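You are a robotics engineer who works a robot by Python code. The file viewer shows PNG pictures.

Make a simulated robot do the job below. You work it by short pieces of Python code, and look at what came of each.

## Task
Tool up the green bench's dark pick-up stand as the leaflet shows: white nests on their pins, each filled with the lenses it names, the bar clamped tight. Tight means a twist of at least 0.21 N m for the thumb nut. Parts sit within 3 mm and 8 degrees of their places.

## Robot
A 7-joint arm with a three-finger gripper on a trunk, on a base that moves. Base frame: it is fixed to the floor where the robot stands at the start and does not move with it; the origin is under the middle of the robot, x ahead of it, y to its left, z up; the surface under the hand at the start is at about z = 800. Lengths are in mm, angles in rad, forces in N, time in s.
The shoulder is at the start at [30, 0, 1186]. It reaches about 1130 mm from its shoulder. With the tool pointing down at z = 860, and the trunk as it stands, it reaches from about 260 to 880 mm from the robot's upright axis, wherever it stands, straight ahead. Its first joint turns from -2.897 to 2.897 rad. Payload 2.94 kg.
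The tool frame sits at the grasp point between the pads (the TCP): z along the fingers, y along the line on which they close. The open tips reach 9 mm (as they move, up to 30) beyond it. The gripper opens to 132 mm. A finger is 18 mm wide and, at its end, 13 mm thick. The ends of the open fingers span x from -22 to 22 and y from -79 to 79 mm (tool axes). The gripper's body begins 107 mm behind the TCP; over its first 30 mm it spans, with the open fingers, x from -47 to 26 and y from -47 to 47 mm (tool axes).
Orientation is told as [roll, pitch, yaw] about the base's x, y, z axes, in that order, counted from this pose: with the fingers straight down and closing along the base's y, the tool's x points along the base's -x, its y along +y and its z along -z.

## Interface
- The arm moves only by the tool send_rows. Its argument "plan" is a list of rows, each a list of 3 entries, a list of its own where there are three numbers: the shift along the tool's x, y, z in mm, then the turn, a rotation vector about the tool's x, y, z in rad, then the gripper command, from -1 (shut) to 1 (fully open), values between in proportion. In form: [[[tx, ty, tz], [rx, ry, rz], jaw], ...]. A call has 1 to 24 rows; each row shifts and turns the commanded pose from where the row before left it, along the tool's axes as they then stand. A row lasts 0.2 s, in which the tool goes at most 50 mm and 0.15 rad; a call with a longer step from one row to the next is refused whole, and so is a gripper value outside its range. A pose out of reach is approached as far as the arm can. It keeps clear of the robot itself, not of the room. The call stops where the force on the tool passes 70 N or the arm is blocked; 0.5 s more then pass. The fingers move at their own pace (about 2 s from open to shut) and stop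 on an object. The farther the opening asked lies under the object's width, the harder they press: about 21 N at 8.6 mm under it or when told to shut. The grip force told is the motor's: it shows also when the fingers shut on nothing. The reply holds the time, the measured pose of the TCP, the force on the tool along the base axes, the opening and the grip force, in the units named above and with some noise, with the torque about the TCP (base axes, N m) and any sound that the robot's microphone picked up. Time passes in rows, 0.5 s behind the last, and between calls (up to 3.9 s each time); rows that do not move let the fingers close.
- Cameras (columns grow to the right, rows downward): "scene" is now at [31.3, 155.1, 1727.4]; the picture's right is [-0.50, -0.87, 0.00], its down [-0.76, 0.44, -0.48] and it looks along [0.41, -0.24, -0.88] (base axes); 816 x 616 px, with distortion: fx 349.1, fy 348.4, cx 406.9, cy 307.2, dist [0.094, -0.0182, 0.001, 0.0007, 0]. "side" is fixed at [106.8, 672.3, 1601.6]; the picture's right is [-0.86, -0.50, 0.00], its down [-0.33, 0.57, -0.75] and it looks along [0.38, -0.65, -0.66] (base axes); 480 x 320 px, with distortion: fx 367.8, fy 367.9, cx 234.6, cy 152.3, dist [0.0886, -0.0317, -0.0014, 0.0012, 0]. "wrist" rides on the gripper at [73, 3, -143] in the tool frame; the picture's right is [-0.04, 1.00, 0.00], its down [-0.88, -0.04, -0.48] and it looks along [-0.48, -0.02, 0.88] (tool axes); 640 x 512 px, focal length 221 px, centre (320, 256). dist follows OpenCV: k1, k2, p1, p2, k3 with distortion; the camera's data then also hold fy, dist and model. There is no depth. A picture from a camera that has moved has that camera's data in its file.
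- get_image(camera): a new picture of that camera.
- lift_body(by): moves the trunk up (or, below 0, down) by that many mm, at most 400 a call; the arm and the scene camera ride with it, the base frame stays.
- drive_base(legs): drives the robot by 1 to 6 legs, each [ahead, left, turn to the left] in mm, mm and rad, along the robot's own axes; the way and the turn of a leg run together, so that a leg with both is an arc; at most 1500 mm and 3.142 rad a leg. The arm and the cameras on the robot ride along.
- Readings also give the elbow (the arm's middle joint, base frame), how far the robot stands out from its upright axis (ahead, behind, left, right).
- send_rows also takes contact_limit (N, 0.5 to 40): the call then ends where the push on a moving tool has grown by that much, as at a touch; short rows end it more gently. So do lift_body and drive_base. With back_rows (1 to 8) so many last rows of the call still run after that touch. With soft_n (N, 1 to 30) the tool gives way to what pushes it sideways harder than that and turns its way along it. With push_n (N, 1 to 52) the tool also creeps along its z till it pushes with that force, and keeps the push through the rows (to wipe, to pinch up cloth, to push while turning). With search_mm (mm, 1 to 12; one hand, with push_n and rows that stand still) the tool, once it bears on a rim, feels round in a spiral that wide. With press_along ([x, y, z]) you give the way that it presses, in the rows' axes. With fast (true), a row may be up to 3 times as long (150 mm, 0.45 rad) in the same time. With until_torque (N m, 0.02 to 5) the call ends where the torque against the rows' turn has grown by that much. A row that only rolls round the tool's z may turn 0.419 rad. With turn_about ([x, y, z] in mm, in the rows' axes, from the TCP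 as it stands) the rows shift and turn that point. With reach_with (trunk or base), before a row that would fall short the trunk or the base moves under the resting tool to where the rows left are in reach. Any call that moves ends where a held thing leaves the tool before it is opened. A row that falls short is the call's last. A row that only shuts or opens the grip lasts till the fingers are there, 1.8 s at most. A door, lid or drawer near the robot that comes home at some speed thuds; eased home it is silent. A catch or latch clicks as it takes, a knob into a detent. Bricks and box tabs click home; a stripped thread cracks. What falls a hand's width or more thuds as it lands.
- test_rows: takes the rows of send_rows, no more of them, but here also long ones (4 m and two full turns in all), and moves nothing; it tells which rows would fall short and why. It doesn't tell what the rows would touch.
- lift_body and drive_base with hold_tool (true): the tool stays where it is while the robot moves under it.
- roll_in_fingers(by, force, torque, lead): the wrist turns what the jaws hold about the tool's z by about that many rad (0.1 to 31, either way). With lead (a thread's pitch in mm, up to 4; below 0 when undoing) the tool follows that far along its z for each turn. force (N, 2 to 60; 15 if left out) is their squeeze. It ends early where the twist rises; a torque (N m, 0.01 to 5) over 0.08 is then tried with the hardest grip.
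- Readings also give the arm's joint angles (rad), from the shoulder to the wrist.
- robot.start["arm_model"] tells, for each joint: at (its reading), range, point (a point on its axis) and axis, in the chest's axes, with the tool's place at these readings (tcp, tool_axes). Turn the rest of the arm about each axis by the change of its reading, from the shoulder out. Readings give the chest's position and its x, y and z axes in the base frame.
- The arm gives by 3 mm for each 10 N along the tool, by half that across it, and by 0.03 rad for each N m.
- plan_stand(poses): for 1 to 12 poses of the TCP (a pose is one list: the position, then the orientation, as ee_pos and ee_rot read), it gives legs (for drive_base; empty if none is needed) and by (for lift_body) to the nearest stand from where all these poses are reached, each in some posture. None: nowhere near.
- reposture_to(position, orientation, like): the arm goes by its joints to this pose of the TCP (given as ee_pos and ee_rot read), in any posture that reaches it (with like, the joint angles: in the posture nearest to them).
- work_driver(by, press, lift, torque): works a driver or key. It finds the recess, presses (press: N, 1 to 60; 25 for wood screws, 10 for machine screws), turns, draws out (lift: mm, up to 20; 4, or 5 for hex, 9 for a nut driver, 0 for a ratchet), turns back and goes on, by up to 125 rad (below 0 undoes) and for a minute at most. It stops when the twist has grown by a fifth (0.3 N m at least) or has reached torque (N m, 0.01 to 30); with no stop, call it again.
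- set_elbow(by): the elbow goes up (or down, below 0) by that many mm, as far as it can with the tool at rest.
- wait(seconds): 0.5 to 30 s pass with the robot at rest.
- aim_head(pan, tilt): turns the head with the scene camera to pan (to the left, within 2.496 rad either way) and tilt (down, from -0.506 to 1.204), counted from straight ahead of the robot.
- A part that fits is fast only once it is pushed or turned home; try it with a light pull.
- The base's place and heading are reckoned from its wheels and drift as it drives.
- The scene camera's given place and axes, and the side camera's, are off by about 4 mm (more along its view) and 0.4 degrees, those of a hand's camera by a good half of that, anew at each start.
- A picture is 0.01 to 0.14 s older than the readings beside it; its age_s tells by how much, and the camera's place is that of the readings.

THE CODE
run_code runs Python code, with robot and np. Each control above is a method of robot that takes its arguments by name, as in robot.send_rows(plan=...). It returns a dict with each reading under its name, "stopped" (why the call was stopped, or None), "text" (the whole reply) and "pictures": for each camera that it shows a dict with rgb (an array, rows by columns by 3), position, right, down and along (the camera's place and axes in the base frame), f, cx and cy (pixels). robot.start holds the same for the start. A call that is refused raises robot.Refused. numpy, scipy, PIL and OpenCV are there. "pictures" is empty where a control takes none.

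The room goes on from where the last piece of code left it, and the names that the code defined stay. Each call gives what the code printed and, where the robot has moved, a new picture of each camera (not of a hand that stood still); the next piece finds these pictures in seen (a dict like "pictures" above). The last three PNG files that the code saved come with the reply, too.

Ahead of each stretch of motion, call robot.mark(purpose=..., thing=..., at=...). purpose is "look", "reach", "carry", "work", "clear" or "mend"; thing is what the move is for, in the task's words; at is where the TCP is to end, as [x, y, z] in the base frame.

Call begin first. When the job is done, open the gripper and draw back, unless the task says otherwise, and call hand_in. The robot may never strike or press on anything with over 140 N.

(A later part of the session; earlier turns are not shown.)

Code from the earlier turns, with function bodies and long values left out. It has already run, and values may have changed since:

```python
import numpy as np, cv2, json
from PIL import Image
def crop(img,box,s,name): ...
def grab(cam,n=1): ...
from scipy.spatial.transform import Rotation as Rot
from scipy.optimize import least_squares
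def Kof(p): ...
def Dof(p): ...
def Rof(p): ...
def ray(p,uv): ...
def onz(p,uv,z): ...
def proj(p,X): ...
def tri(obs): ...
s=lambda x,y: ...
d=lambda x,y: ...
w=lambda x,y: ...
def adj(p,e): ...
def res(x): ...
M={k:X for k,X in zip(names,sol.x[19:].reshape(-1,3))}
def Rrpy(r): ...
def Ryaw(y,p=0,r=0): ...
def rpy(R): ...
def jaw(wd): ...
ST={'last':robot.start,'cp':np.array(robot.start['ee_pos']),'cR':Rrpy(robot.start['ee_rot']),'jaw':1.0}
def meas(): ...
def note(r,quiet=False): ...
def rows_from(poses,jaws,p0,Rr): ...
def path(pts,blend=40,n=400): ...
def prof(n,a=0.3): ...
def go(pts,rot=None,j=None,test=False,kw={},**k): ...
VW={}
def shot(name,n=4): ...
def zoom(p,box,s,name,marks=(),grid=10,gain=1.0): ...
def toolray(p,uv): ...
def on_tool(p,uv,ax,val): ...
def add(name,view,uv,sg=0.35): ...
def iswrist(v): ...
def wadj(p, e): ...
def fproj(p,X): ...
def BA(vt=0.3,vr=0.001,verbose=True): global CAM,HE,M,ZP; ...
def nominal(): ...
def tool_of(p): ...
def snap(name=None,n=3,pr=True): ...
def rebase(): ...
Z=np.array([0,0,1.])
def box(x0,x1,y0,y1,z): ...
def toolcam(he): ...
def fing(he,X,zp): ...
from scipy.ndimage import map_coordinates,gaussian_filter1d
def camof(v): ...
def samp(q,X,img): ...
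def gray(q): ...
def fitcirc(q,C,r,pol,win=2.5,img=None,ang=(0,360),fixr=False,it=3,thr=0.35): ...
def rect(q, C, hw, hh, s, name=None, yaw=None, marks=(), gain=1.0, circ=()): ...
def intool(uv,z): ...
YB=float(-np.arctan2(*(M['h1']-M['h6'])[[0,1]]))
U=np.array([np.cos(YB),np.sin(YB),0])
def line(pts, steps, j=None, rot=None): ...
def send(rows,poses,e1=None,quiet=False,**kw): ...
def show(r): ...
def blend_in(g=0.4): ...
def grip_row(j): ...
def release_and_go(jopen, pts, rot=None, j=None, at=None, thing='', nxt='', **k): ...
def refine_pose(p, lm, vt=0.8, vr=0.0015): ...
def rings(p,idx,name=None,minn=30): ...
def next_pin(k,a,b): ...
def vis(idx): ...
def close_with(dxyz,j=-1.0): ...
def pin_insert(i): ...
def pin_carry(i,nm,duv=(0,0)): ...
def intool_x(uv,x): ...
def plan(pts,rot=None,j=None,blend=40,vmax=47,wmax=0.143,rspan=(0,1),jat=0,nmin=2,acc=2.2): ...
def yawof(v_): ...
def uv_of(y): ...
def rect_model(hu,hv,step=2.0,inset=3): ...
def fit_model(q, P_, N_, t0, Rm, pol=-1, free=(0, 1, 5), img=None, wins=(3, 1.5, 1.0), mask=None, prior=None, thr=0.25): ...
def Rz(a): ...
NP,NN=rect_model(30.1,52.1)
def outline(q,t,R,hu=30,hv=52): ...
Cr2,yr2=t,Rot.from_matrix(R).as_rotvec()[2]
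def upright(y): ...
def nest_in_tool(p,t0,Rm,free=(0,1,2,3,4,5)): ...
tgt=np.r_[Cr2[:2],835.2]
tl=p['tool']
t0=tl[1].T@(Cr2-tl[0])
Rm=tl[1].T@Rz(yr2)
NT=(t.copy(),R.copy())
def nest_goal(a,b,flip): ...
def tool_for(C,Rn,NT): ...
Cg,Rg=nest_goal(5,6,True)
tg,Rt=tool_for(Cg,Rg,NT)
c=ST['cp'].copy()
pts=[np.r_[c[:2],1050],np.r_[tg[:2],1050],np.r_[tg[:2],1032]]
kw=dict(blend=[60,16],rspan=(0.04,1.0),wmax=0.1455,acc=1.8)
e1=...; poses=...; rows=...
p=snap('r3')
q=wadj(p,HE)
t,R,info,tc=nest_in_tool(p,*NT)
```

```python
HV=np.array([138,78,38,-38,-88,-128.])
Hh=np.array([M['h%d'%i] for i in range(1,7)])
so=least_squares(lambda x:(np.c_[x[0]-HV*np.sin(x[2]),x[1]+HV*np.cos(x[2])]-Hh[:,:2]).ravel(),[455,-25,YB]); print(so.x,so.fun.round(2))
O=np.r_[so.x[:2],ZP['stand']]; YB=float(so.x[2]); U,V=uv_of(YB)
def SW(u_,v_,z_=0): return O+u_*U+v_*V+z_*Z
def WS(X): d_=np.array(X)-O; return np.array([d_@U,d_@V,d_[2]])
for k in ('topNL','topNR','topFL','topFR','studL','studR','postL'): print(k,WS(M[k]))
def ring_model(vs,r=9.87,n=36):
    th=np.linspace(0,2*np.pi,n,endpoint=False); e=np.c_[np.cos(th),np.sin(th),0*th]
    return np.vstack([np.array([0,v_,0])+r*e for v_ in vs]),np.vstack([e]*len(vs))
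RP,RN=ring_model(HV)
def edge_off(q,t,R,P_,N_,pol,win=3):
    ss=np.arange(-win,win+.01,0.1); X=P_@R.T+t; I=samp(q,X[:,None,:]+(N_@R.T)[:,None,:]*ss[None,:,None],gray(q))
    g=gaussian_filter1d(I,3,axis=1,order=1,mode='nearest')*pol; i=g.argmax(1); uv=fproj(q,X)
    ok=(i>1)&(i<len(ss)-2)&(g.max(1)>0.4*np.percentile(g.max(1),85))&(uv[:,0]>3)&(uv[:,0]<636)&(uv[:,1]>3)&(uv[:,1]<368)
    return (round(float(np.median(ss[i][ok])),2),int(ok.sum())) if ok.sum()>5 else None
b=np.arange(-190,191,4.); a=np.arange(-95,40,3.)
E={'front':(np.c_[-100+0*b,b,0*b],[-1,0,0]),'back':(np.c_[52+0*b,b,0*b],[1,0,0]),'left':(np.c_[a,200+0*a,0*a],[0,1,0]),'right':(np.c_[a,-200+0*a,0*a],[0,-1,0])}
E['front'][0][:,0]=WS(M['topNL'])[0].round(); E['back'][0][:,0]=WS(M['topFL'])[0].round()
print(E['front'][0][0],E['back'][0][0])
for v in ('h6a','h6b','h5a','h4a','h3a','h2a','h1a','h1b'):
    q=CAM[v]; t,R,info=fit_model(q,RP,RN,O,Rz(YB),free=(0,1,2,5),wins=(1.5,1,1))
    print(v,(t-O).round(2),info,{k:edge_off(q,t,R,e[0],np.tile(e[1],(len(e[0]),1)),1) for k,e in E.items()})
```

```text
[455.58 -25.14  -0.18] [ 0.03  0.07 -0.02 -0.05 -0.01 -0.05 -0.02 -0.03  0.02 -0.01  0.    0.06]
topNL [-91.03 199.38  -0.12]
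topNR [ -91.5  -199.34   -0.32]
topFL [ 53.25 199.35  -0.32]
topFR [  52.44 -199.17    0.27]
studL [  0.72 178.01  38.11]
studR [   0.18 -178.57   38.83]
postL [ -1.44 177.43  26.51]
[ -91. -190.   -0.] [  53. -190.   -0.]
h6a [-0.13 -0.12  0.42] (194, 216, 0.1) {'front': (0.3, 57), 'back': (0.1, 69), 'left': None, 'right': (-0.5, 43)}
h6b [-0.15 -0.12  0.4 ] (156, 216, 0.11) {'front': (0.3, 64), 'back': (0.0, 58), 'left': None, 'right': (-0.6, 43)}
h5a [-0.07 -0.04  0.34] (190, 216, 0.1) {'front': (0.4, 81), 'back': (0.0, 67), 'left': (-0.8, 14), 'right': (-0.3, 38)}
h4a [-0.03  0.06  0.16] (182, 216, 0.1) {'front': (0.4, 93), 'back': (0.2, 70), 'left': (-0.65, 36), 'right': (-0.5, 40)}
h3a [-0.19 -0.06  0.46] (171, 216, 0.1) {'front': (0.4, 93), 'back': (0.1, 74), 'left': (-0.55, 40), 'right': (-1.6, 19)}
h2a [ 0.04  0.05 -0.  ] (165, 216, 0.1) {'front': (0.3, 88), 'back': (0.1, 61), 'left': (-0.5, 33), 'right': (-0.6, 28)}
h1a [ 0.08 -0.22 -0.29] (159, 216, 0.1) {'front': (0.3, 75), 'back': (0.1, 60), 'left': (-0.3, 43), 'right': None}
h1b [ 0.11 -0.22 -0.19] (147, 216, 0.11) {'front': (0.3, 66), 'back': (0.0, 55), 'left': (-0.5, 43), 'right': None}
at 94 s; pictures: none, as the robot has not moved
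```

```python
b=np.arange(-196,197,4.); a=np.arange(-88,51,3.)
EP=np.vstack([np.c_[-91.35+0*b,b,0*b],np.c_[53.07+0*b,b,0*b],np.c_[a,199.5+0*a,0*a],np.c_[a,-199.5+0*a,0*a]])
EN=np.vstack([np.tile(n,(m,1)) for n,m in(([-1.,0,0],len(b)),([1.,0,0],len(b)),([0,1.,0],len(a)),([0,-1.,0],len(a)))])
def toW(P_,N_): return O+P_@Rz(YB).T,N_@Rz(YB).T
def stand_model(ringsel=range(6)):
    RP_,RN_=ring_model(HV[list(ringsel)]) if len(list(ringsel)) else (np.zeros((0,3)),np.zeros((0,3)))
    X,N_=toW(np.vstack([EP,RP_]),np.vstack([EN,RN_])); return X,N_,np.r_[np.ones(len(EP)),-np.ones(len(RP_))]
def finger_mask(p,extra=()):
    m=np.zeros((512,640),np.uint8); tc=toolcam(HE); w2=p['w']/2
    for sg,xr in((1,23),(-1,11)):
        pts=[[x,sg*y,z] for x in(-xr,xr) for y,z in((w2-1,31),(w2+15,31),(w2+23,0),(w2+24,-60),(w2-1,-60),(50,-107),(15,-107))]
        cv2.fillConvexPoly(m,cv2.convexHull(fproj(tc,np.array(pts,float)).astype(np.int32)),1)
    m[368:]=1; m[348:,430:520]=1
    for e in extra: cv2.fillConvexPoly(m,cv2.convexHull(np.array(e).astype(np.int32)),1)
    return cv2.dilate(m,np.ones((7,7),np.uint8))>0
def locate(p,X,N_,pol,extra=(),wins=(3.5,1.6,1.2),vt=0.9,vr=0.0015,name=None,box=None,s=4):
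    q=wadj(p,HE); img=gray(q); m=finger_mask(p,extra); e=np.zeros(6)
    for win in wins:
        q2=adj(q,e); ss=np.arange(-win,win+.01,0.1); I=samp(q2,X[:,None,:]+N_[:,None,:]*ss[None,:,None],img)
        g=gaussian_filter1d(I,3,axis=1,order=1,mode='nearest')*pol[:,None]; i=g.argmax(1); gm=g.max(1); uv=fproj(q2,X+N_*ss[i][:,None])
        ok=(i>1)&(i<len(ss)-2)&(uv[:,0]>3)&(uv[:,0]<636)&(uv[:,1]>3)&(uv[:,1]<500)&(((X-q2['position'])@q2['along'])>30)
        ok[ok]=~m[uv[ok,1].astype(int),uv[ok,0].astype(int)]
        ok&=gm>0.25*np.percentile(gm[ok],70)
        tg=fproj(q2,X+np.cross([0,0,1.],N_))-fproj(q2,X); nn=np.c_[tg[:,1],-tg[:,0]]; nn/=np.linalg.norm(nn,axis=1)[:,None]
        res=lambda x:np.r_[((fproj(adj(q,x),X[ok])-uv[ok])*nn[ok]).sum(1)/0.5,x[:3]/vt,x[3:]/vr]
        so=least_squares(res,e,loss='soft_l1' if win>2 else 'cauchy',f_scale=1.0 if win>2 else 1.2,x_scale=[1,1,1,.002,.002,.002]); e=so.x
    q2=adj(q,e); tc=toolcam(HE); R=Rof(q2).T@Rof(tc); t=q2['position']-R@tc['position']; r=so.fun[:ok.sum()]*0.5
    print('located: n',int((abs(r)<.5).sum()),'of',int(ok.sum()),'med %.2f'%np.median(abs(r)),'cam corr',e[:3],e[3:]*1000,'tool',t,rpy(R)*1000,'minus aim',t-ST['cp'])
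    if name:
        im=p['rgb'].copy(); x0,y0,x1,y1=box; im=zoom(im,box,s,None,grid=20,gain=1.3)
        for (x,y),rr in zip(uv[ok],r): cv2.circle(im,(int((x-x0+.5)*s),int((y-y0+.5)*s)),2,(255,0,255) if abs(rr)<.5 else (255,255,0),-1)
        Image.fromarray(im).save(name)
    return q2,(t,R)
def nest_hull(NT):
    c=np.array([[a_,b_,z_] for a_ in(-30,30) for b_ in(-52,52) for z_ in(0,-26)],float); return fproj(toolcam(HE),c@NT[1].T+NT[0])
p=VW['r3']
q2,tl=locate(p,*stand_model([0,1,2]),extra=[nest_hull(NT)],name='a.png',box=(200,80,440,380),s=4)
print('studR seen at',WS(onz(q2,(289.2,137.3),O[2]+38.5)),'post',WS(fitcirc(q2,SW(0,-178,26),9,-1)[0]))
Cn=tl[0]+tl[1]@NT[0]; Rn=tl[1]@NT[1]; print('nest now',WS(Cn),Rot.from_matrix(Rn@Rz(YB+np.pi).T).as_rotvec()*1000)
tc=dict(toolcam(HE)); tc['flt']=VW['r2']['flt']
for uv_,r0 in [((291.3,216.7),7),((296.7,266.3),7)]:
    X=intool(uv_,NT[0][2]); print(NT[1].T@(X-NT[0]))
```

```text
located: n 130 of 131 med 0.12 cam corr [-0.32 -0.6   1.1 ] [0.18 0.03 1.14] tool [ 418.3  -129.1  1029.76] [  -6.3    -1.43 1386.45] minus aim [ 0.68  0.12 -2.24]
studR seen at [   0.03 -177.57   38.5 ] post [  -0.14 -177.69   26.  ]
nest now [ -18.39 -107.76   70.14] [-2.87 -6.75 -5.94]
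[-18.67  20.63  -0.08]
[-18.71 -20.18   0.05]
at 94 s; pictures: a.png
```

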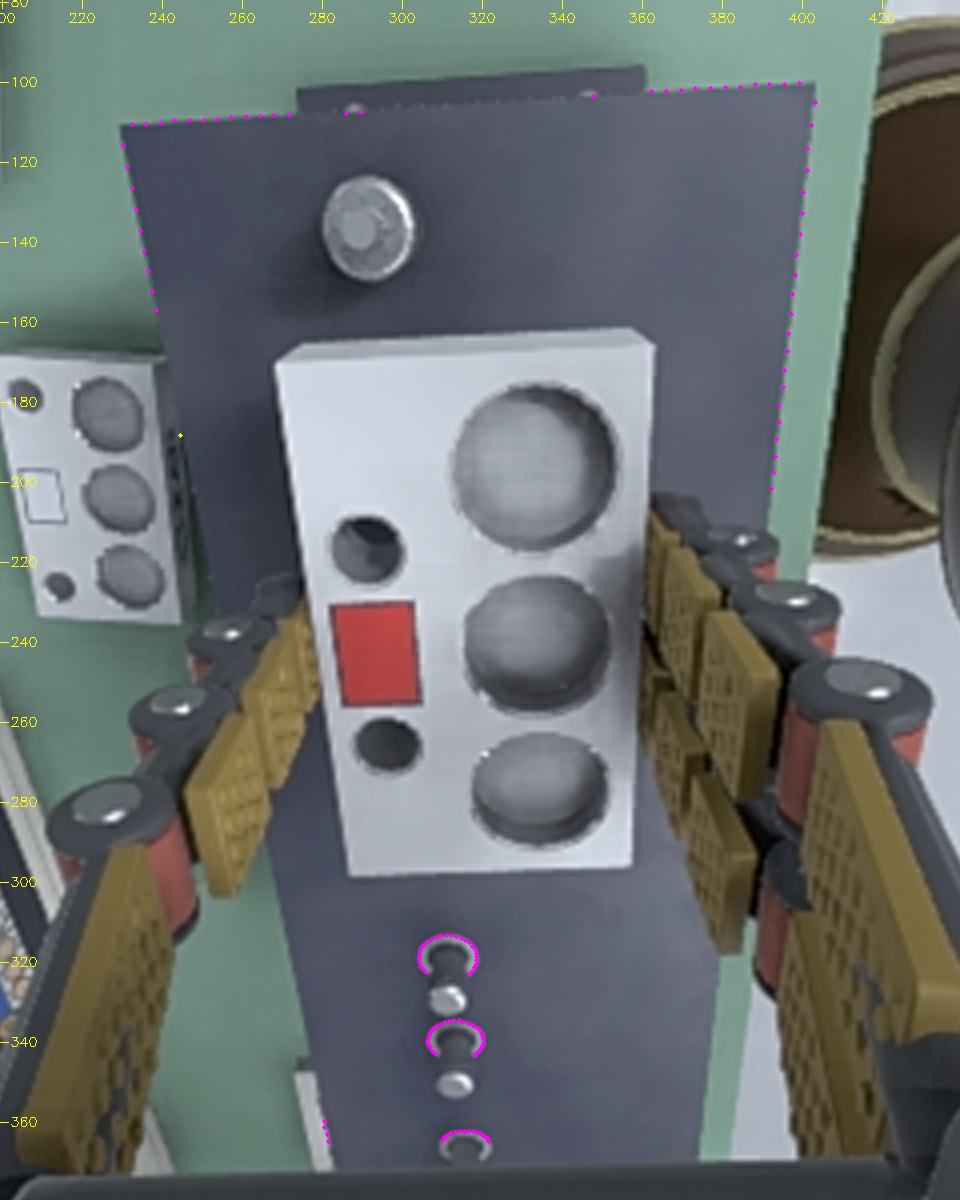

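```python
def set_down(tl,tg,Rt,pre,over=4,limit=7,steps=(6,4),g=0.9):
    # tl: where the tool is (by sight); tg,Rt: where it shall end; pre: height over tg at which it is to be aligned
    ST['cp']=g*tl[0]+(1-g)*ST['cp']
    Rc=Rt@tl[1].T@ST['cR']
    rows,poses=line([tg+[0,0,pre],tg-[0,0,over]],steps,rot=rpy(Rc))
    return send(rows,poses,contact_limit=limit)
def nest_goal(k,flip): return SW(-18.9,k*108,26),Rz(YB+(np.pi if flip else 0))
NTm=(NT[0],NT[1])
Cg,Rg=nest_goal(-1,True); tg,Rt=tool_for(Cg,Rg,NT); print(tg)
r=set_down(tl,tg,Rt,pre=26)
p=snap('r4'); q2,tl2=locate(p,*stand_model([0,1,2]),extra=[nest_hull(NT)])
zoom(p,(220,110,420,370),5,'a.png',marks=[outline(toolcam(HE),*NT)],gain=1.2)
print('nest',WS(tl2[0]+tl2[1]@NT[0]))
```

```text
[ 417.83 -129.28  985.61]
t 96.7 pos [418.0, -130.3, 983.9] rot [0.002, -0.001, 1.393] F [-0.7, 0.2, 2.1] T [-0.09, 0.06, -0.02] w 59.9 ff 20.9 
tool [ 418.85 -128.67  984.69] rpy mrad [   1.03   -2.74 1394.01] | aim off [1.02 0.61 3.08] [-3.28 -1.09 -2.47]
located: n 91 of 94 med 0.12 cam corr [-0.29 -0.53 -1.03] [-2.18  0.29  0.85] tool [ 418.46 -129.48  983.5 ] [   0.92   -0.54 1394.86] minus aim [ 0.63 -0.21  1.89]
nest [ -18.25 -108.12   23.89]
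at 97 s; pictures: scene, wrist, side, a.png
```

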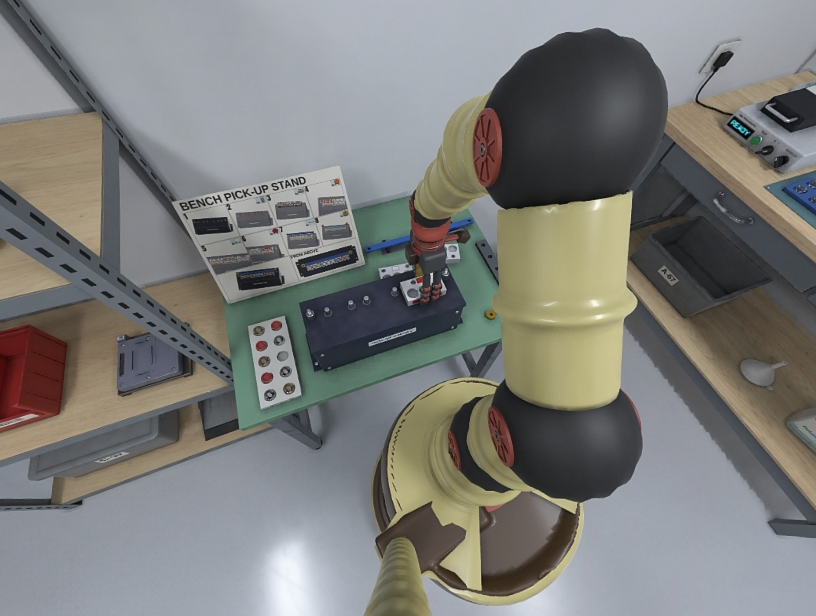

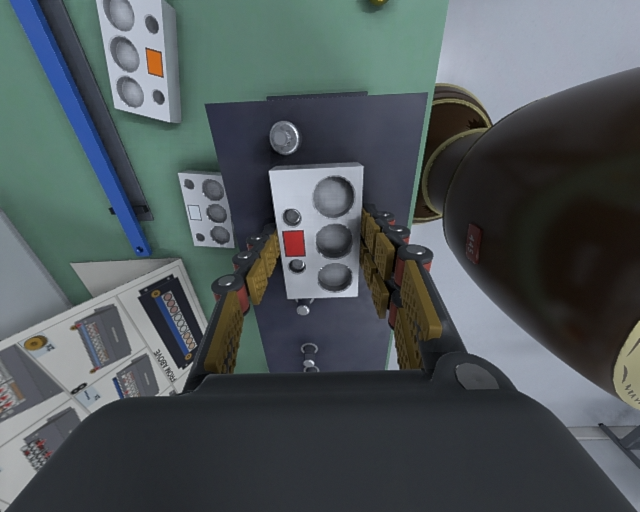

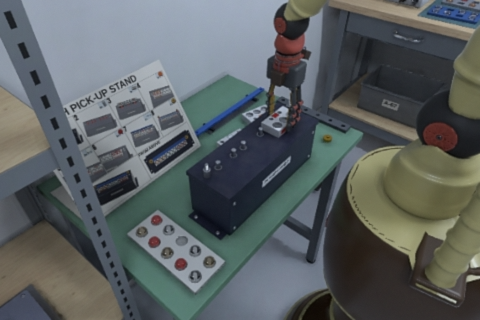

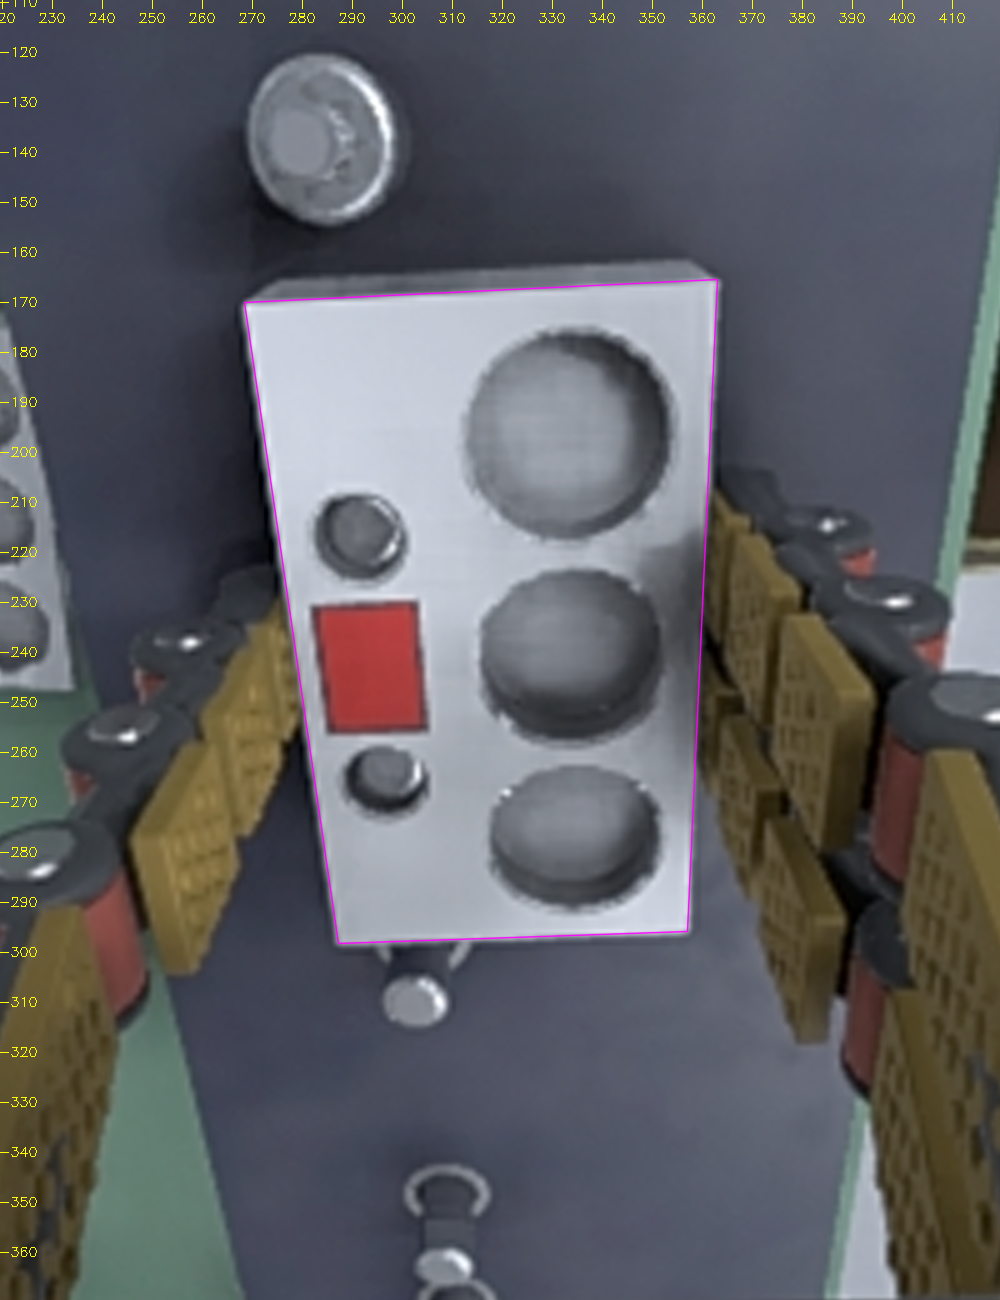

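```python
q3,_=locate(VW['r3'],*stand_model([0,1,2]),extra=[nest_hull(NT)]); CAM['r3']=q3; CAM['r4']=q2
zn=ZP['nest']
cs=[onz(q3,uv,zn) for uv in [(196.3,168.2),(238,169.7),(245,235.3),(208.7,233.6)]]; print(np.array(cs))
Cw=np.mean(cs,0); yw=yawof(cs[3]-cs[0]+cs[2]-cs[1])
Cw,Rw,info=fit_model(q3,NP,NN,Cw,Rz(yw),wins=(2,1.5,1.2)); yw=Rot.from_matrix(Rw).as_rotvec()[2]; print(Cw,yw,info,WS(Cw))
print('corners',[WS(Cw+Rw@np.array([a_,b_,0])) for a_ in(-30,30) for b_ in(-52,52)])
Co=(M['nA']+M['nB']+M['nC']+M['nD'])/4; yo=yawof(M['nB']-M['nA']+M['nC']-M['nD'])
t,R,info=fit_model(q3,NP,NN,Co,Rz(yo),wins=(2,1.5,1.2)); print(Co,yo,t,Rot.from_matrix(R).as_rotvec()[2],info)
q6=CAM['p6']
zoom(VW['p6'],(395,175,475,275),10,'b.png',marks=[fproj(q6,M[k]-[0,0,h_])[0] for k in('nA','nD') for h_ in(0,22,24,26)],gain=1.4)
zoom(VW['r3'],(180,150,270,250),9,'a.png',marks=[outline(q3,Cw,Rw)],gain=1.3)
zoom(VW['r4'],(0,280,200,500),6,'c.png',grid=20)
```

```text
located: n 130 of 131 med 0.12 cam corr [-0.32 -0.6   1.1 ] [0.18 0.03 1.14] tool [ 418.26 -129.18 1029.72] [  -6.26   -1.34 1386.4 ] minus aim [ 0.43  0.1  48.11]
[[ 589.83 -195.95  824.78]
 [ 530.83 -180.22  824.78]
 [ 560.89  -79.76  824.78]
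 [ 619.8   -96.39  824.78]]
[ 575.59 -137.49  824.78] -0.2849624309291834 (156, 156, 0.13) [ 137.92  -89.46 -124.97]
corners [array([ 102.49, -137.93, -124.97]), array([ 113.7 ,  -34.53, -124.97]), array([ 162.14, -144.39, -124.97]), array([ 173.35,  -41.  , -124.97])]
[ 574.34 -307.6   824.79] -0.4509454427475895 [ 574.1  -307.42  824.79] -0.45140080318595704 (155, 156, 0.12)
at 97 s; pictures: b.png, a.png, c.png
```

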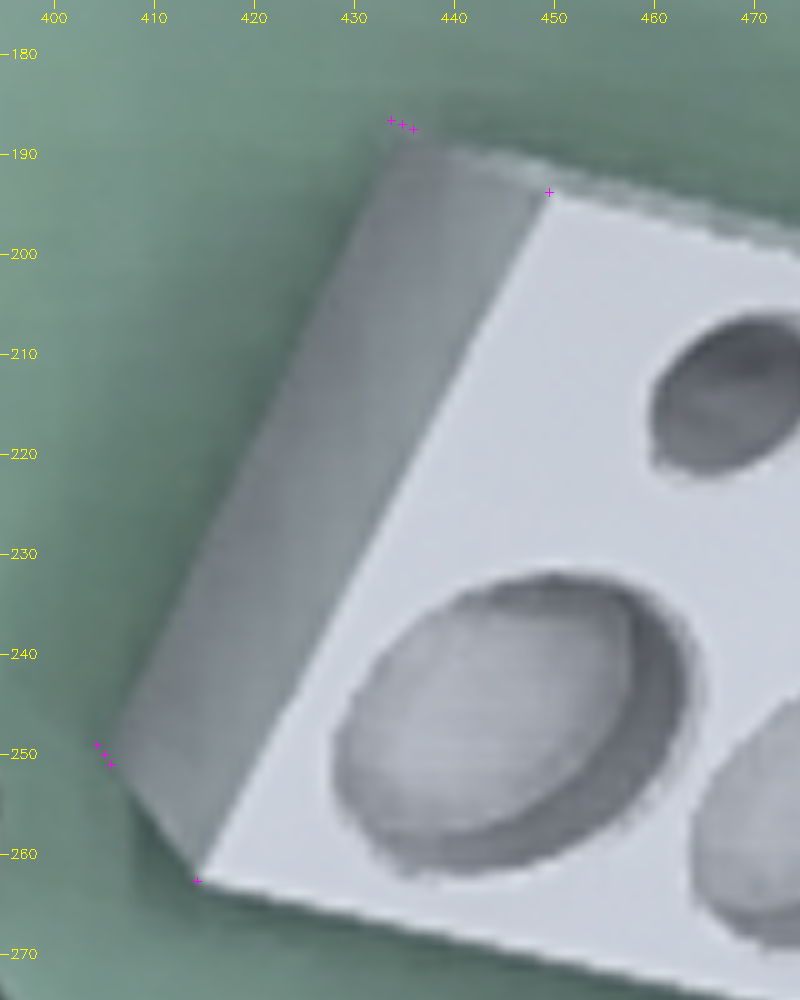

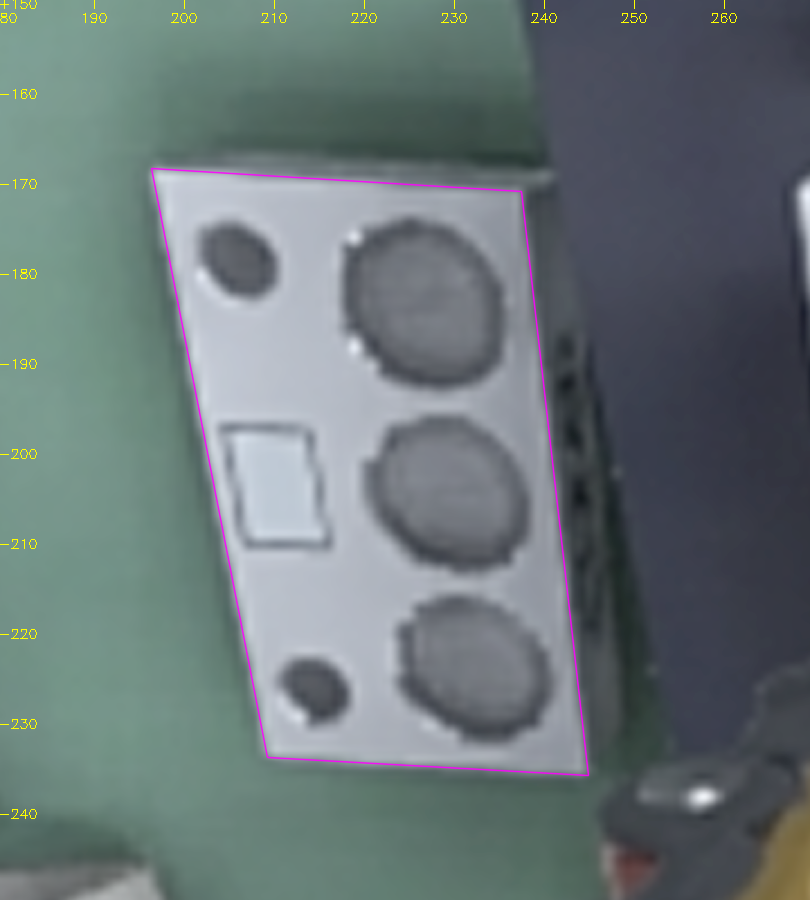

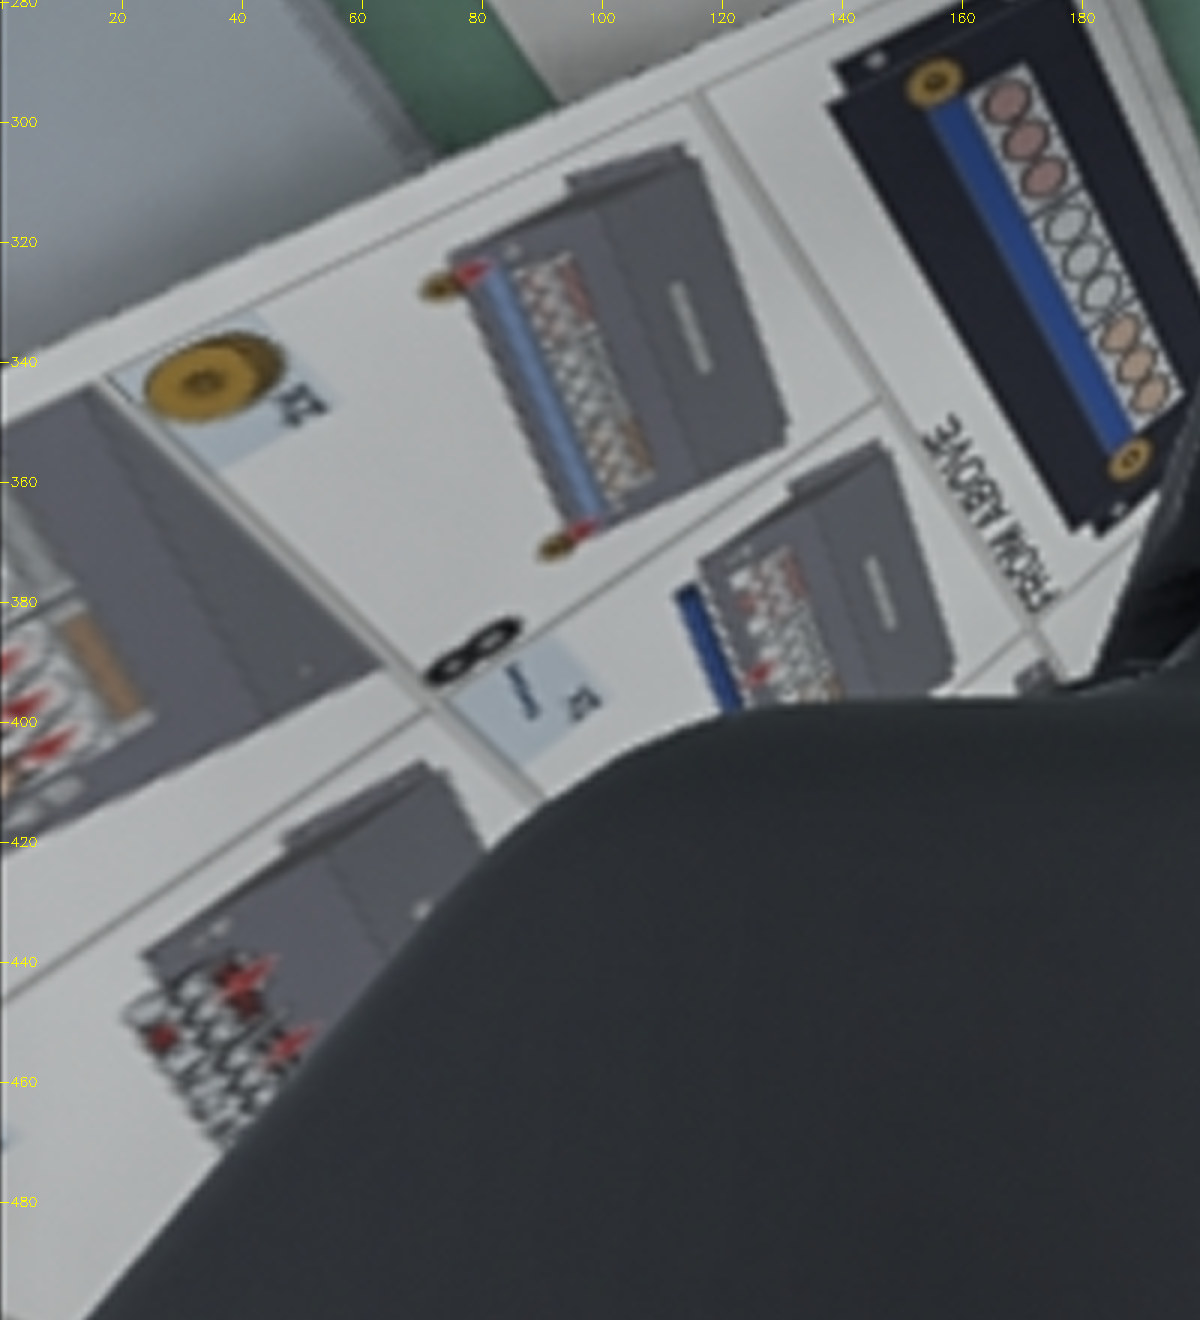

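```python
ST['cp'][:2]=0.5*(ST['cp'][:2]+tl2[0][:2]); ST['yaw']=rpy(ST['cR'])[2]
c=ST['cp'].copy(); tgt=np.r_[Cw[:2]+[1.5,0],835.0]
release_and_go(jaw(76),[np.r_[c[:2],1028],np.r_[tgt[:2],1028],tgt],upright(yw+np.pi/2),None,thing='red nest',nxt='clear nest',blend=[18,45],rspan=(0.1,0.55))
p=snap('c1'); tl=p['tool']
t,R,info,tc=nest_in_tool(p,tl[1].T@(Cw-tl[0]),tl[1].T@Rz(yw),free=(0,1,2,5)); print(tl[1].T@(Cw-tl[0]),t,Rot.from_matrix(R@Rz(yw).T@tl[1]).as_rotvec()*1000,info)
zoom(p,(220,130,420,370),5,'a.png',marks=[outline(tc,t,R)],gain=1.2)
```

```text
t 97.7 pos [418.9, -129.1, 980.9] rot [0.002, -0.001, 1.393] F [0.6, 0.4, -0.2] T [0.02, -0.05, 0.04] w 75.8 ff 0.0 
   > mean force: [-0.15, 0.31, 0.66]
t 100.2 pos [578.4, -139.2, 837.7] rot [-0.003, 0.001, 1.281] F [-0.4, 0.3, 0.6] T [-0.01, 0.02, 0.03] w 75.8 ff 0.1 
tool [ 578.15 -138.88  837.52] rpy mrad [  -2.81    1.29 1281.73] | aim off [ 1.05 -1.39  2.52] [ 0.02  1.6  -5.11]
[-0.62  2.88 12.72] [-1.47  2.82 13.13] [ 0.   -0.    0.13] (70, 156, 0.15)
at 100 s; pictures: scene, wrist, side, a.png
```

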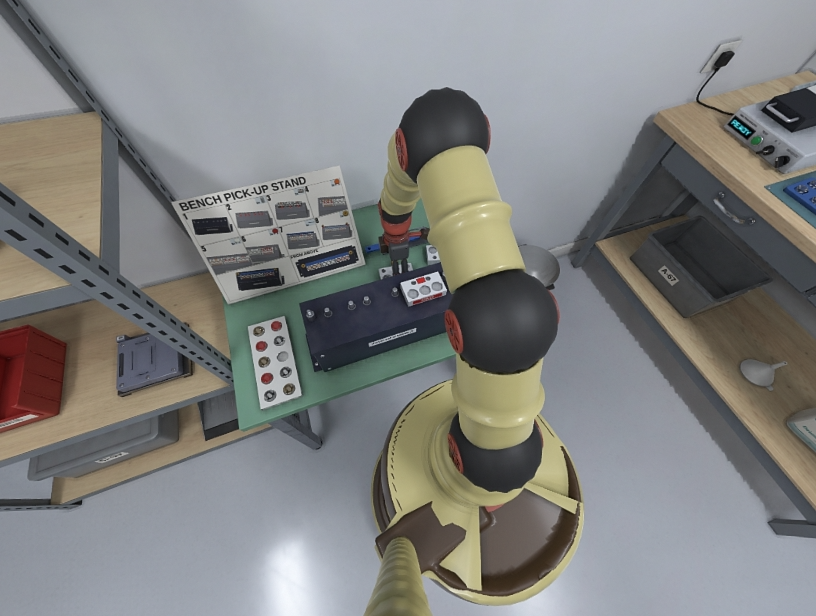

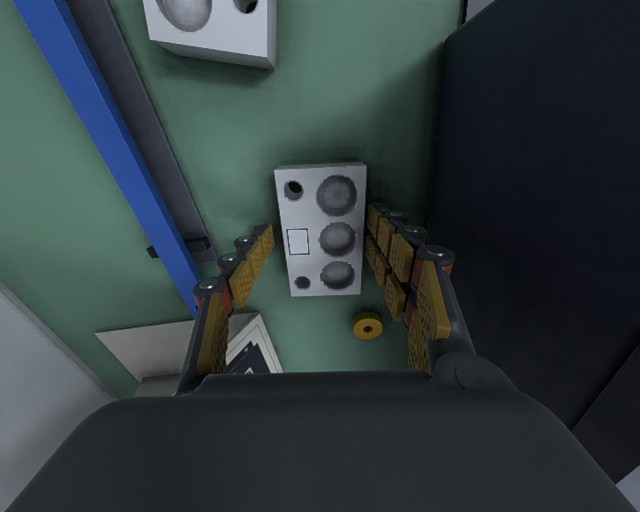

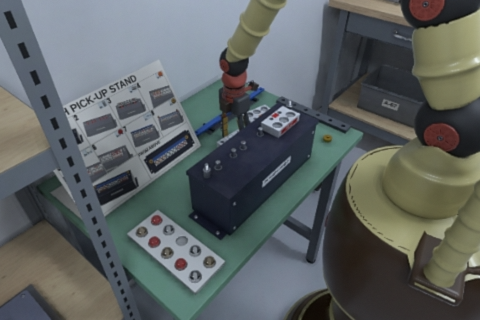

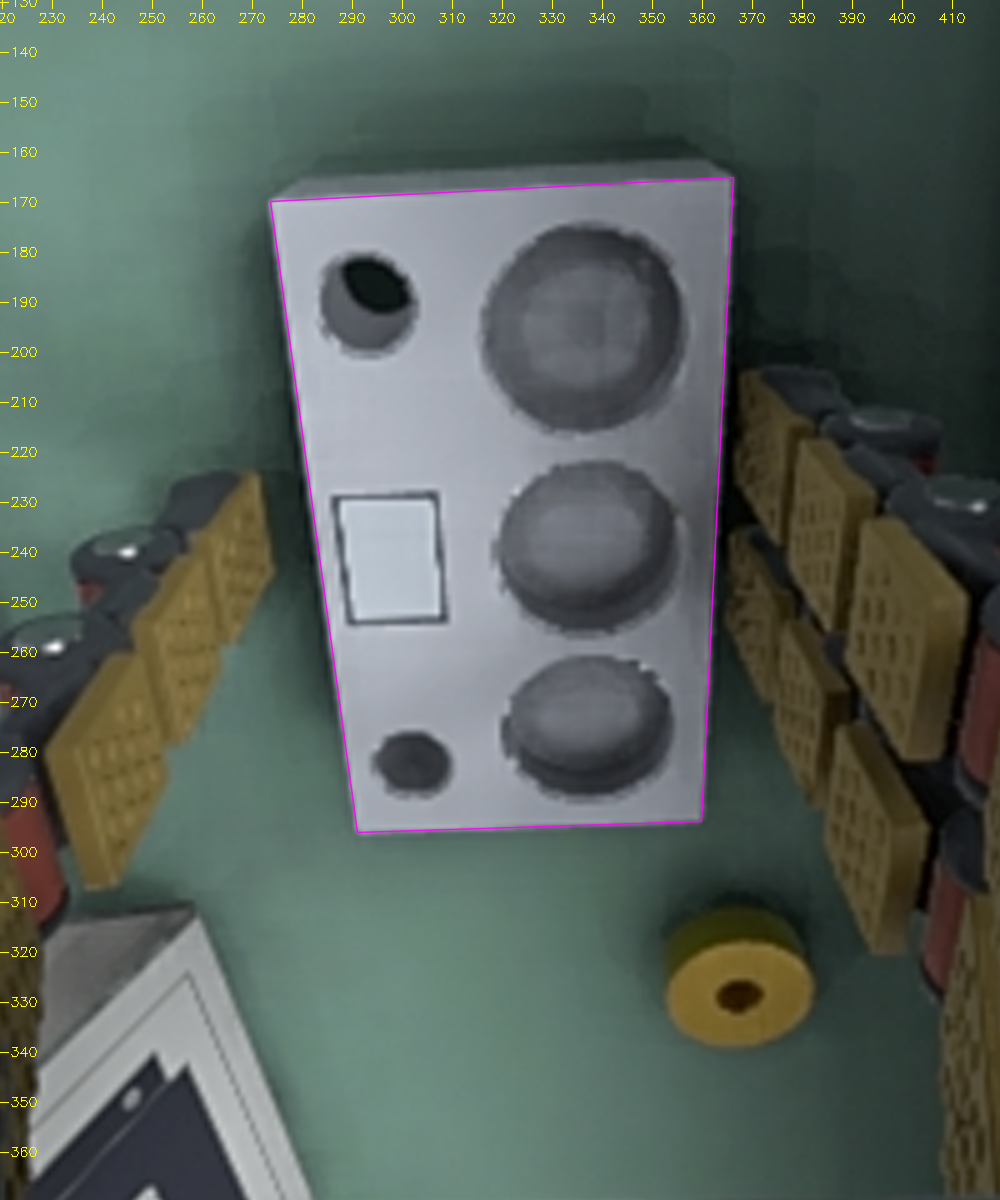

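```python
robot.mark(purpose='reach',thing='clear nest',at=[float(a) for a in ST['cp']])
c0=ST['cp'].copy(); dv=ST['cR']@np.array([-1.0,2.7,2.8]); r=close_with(dv)
ST['cp']=np.r_[Cw[:2],835.0]*0.5+0.5*ST['cp']
p=snap('c2'); tl=p['tool']
t,R,info,tc=nest_in_tool(p,t-[-1,2.8,2.8],R); print(t,Rot.from_matrix(R@Rz(yw).T@tl[1]).as_rotvec()*1000,info); NT=(t,R)
zoom(p,(230,130,410,320),5,'b.png',marks=[outline(tc,t,R)],gain=1.2)
if 58<r['width']<62 and info[0]>55:
    Cg,Rg=nest_goal(0,False); Cg[2]-=2; tg,Rt=tool_for(Cg,Rg,NT); c=ST['cp'].copy()
    robot.mark(purpose='carry',thing='clear nest',at=tg.tolist())
    go([np.r_[c[:2],1042],np.r_[tg[:2],1042],np.r_[tg[:2],1022]],upright(rpy(Rt)[2]+0.004),None,blend=[40,18],rspan=(0.2,0.95))
    p=snap('c3'); q2,tl=locate(p,*stand_model([0,1]),extra=[nest_hull(NT)],name='a.png',box=(180,0,460,380),s=3.5); CAM['c3']=q2
    Cn=tl[0]+tl[1]@NT[0]; Rn=tl[1]@NT[1]; print('nest now',WS(Cn),Rot.from_matrix(Rn@Rg.T).as_rotvec()*1000)
    zoom(p,(230,130,410,320),5,'b.png',marks=[outline(tc,*NT)],gain=1.0)
```

```text
t 102.1 pos [575.4, -137.7, 834.6] rot [0.002, 0.0, 1.28] F [0.1, 0.0, -0.4] T [0.06, -0.04, -0.01] w 59.4 ff 21.1 
tool [ 575.69 -136.9   834.79] rpy mrad [   0.34    1.33 1281.96] | aim off [ 0.5  -0.27  1.19] [ 3.17  1.64 -4.88]
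[-0.23 -0.04 10.1 ] [0.64 2.32 5.27] (71, 156, 0.14)
t 105.3 pos [436.5, -21.6, 1022.3] rot [-0.003, -0.006, 1.399] F [-0.3, -0.4, -2.7] T [-0.03, 0.01, -0.02] w 59.4 ff 21.1 
tool [ 436.54  -22.23 1023.29] rpy mrad [  -2.02   -5.95 1399.59] | aim off [-0.36 -0.19  1.29] [ 0.83 -5.96 -0.61]
located: n 134 of 135 med 0.14 cam corr [-0.81 -0.62 -0.68] [0.43 0.31 1.39] tool [ 435.59  -22.77 1022.64] [  -1.64   -6.32 1400.97] minus aim [-1.31 -0.72  0.64]
nest now [-20.04  -0.89  62.79] [ 4.8  -3.51  5.76]
at 105 s; pictures: scene, wrist, side, a.png, b.png
```

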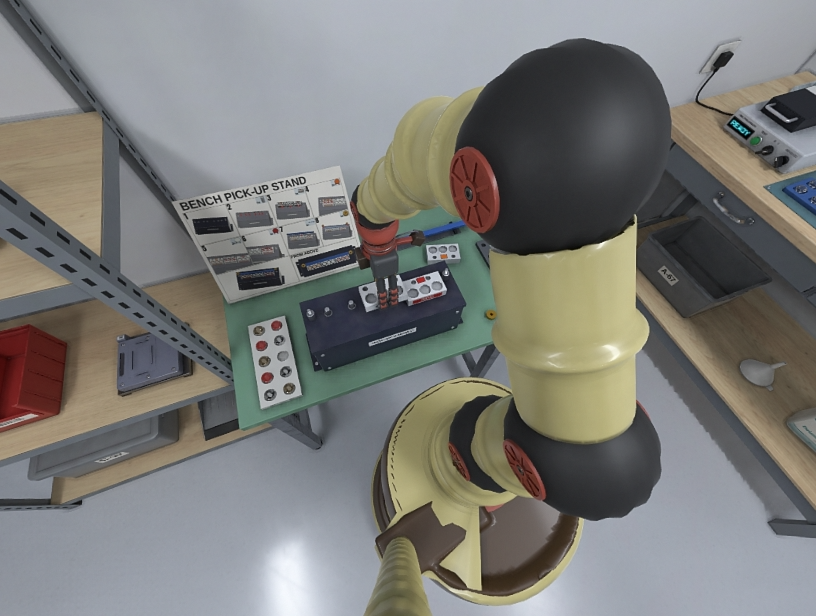

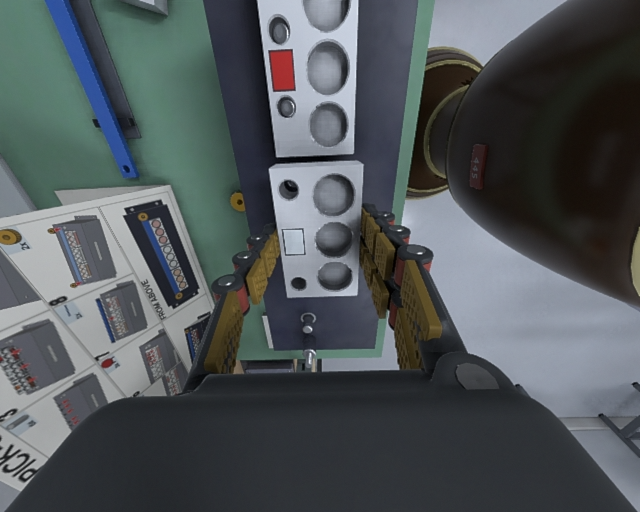

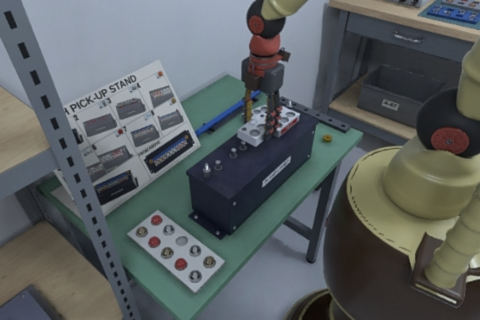

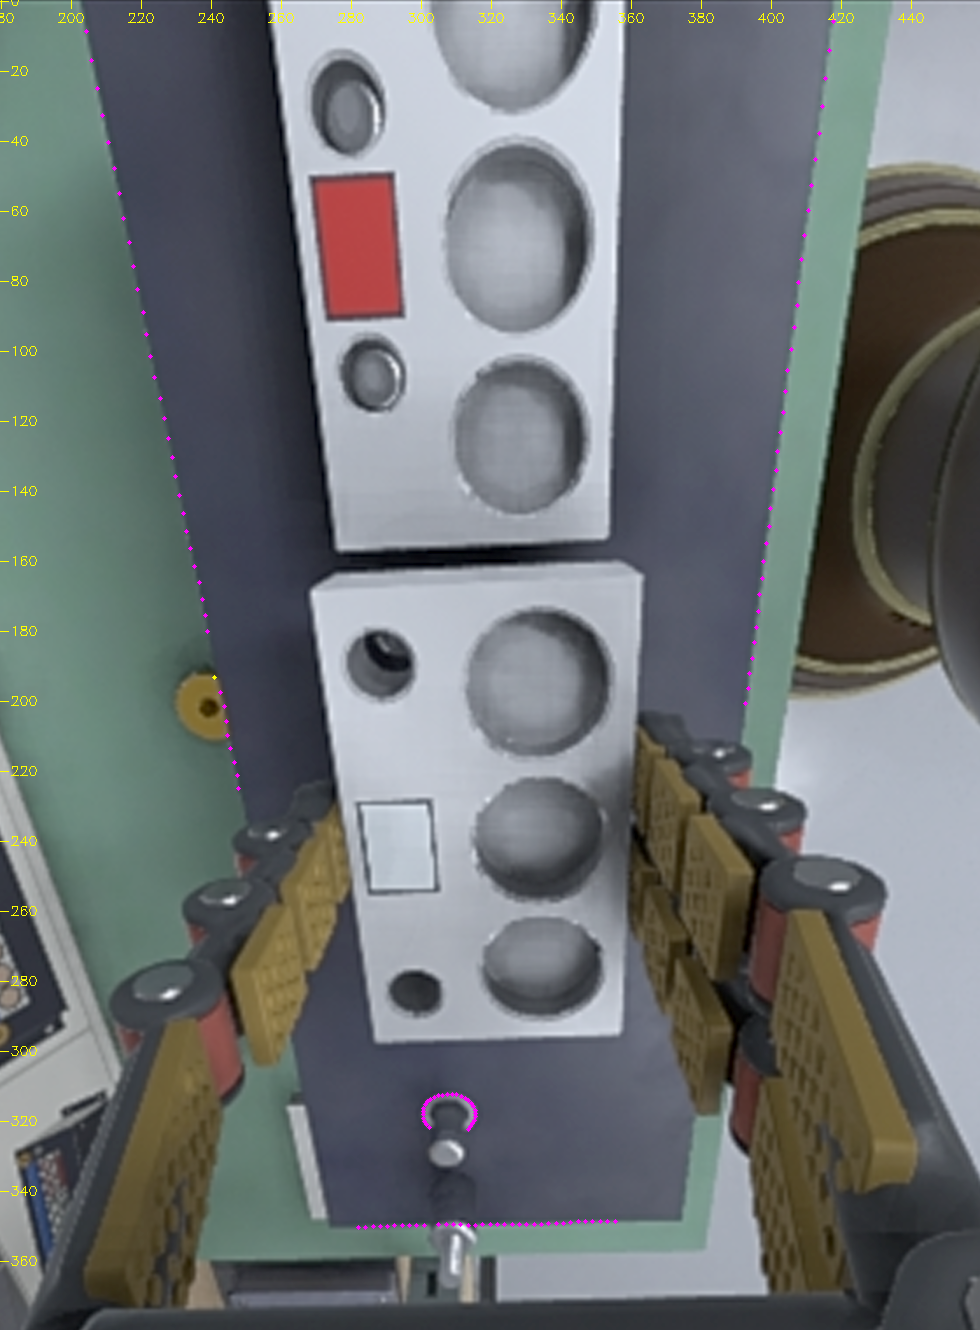

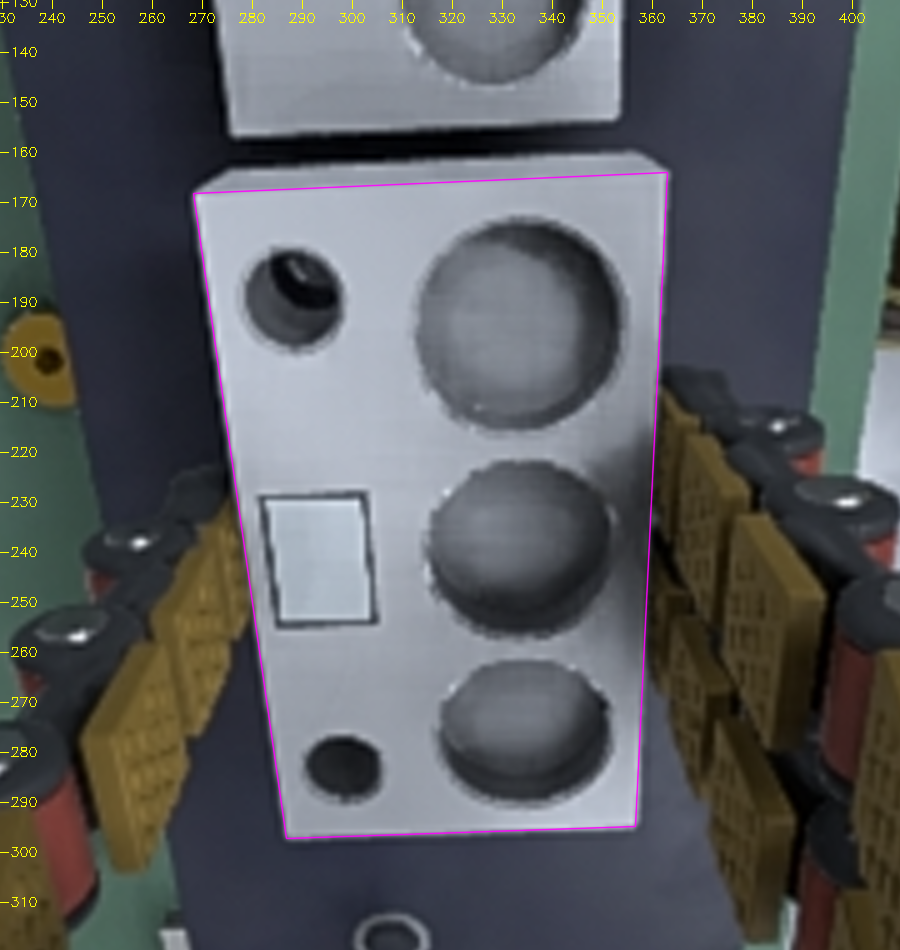

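```python
t_,R_,info=fit_model(q2,NP,NN,SW(-19,-108,24),Rz(YB),free=(0,1,2,5),wins=(2,1.5,1.2)); print('red nest',WS(t_),Rot.from_matrix(R_).as_rotvec()[2]-YB,info)
def nest_goal(k,flip): return SW(-19.0,k*108,24),Rz(YB+(np.pi if flip else 0))
Cg,Rg=nest_goal(0,False); tg,Rt=tool_for(Cg,Rg,NT)
if np.abs(WS(t_)-[-19,-108,24]).max()<1.3:
    r=set_down(tl,tg,Rt,pre=27,over=3.5,steps=(5,4))
    p=snap('c4'); q2,tl2=locate(p,*stand_model([0]),extra=[nest_hull(NT)]); CAM['c4']=q2
    zoom(p,(220,110,420,370),5,'a.png',marks=[outline(toolcam(HE),*NT)],gain=1.2)
    print('nest',WS(tl2[0]+tl2[1]@NT[0]))
```

```text
red nest [ -18.14 -108.3    24.35] 0.002998300472763865 (109, 156, 0.14)
t 108.3 pos [436.7, -20.8, 983.9] rot [0.002, 0.002, 1.392] F [-1.3, 0.5, -1.5] T [-0.03, 0.05, -0.06] w 59.4 ff 20.9 STOP
   > stopped in row 11: the force on the tool changed by as much as was asked; the commanded pose now lies on the row's line, as far along as the tool got
tool [438.97 -21.29 984.53] rpy mrad [   0.02   -0.13 1392.09] | aim off [2.16 0.74 0.63] [ 0.24 -5.47 -2.35]
located: n 92 of 92 med 0.12 cam corr [-1.22 -0.67 -0.84] [-0.62  0.71  0.24] tool [437.63 -22.04 983.64] [   0.61    0.61 1392.34] minus aim [ 0.82 -0.01 -0.26]
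nest [-18.18   0.12  23.79]
at 108 s; pictures: scene, wrist, side, a.png
```

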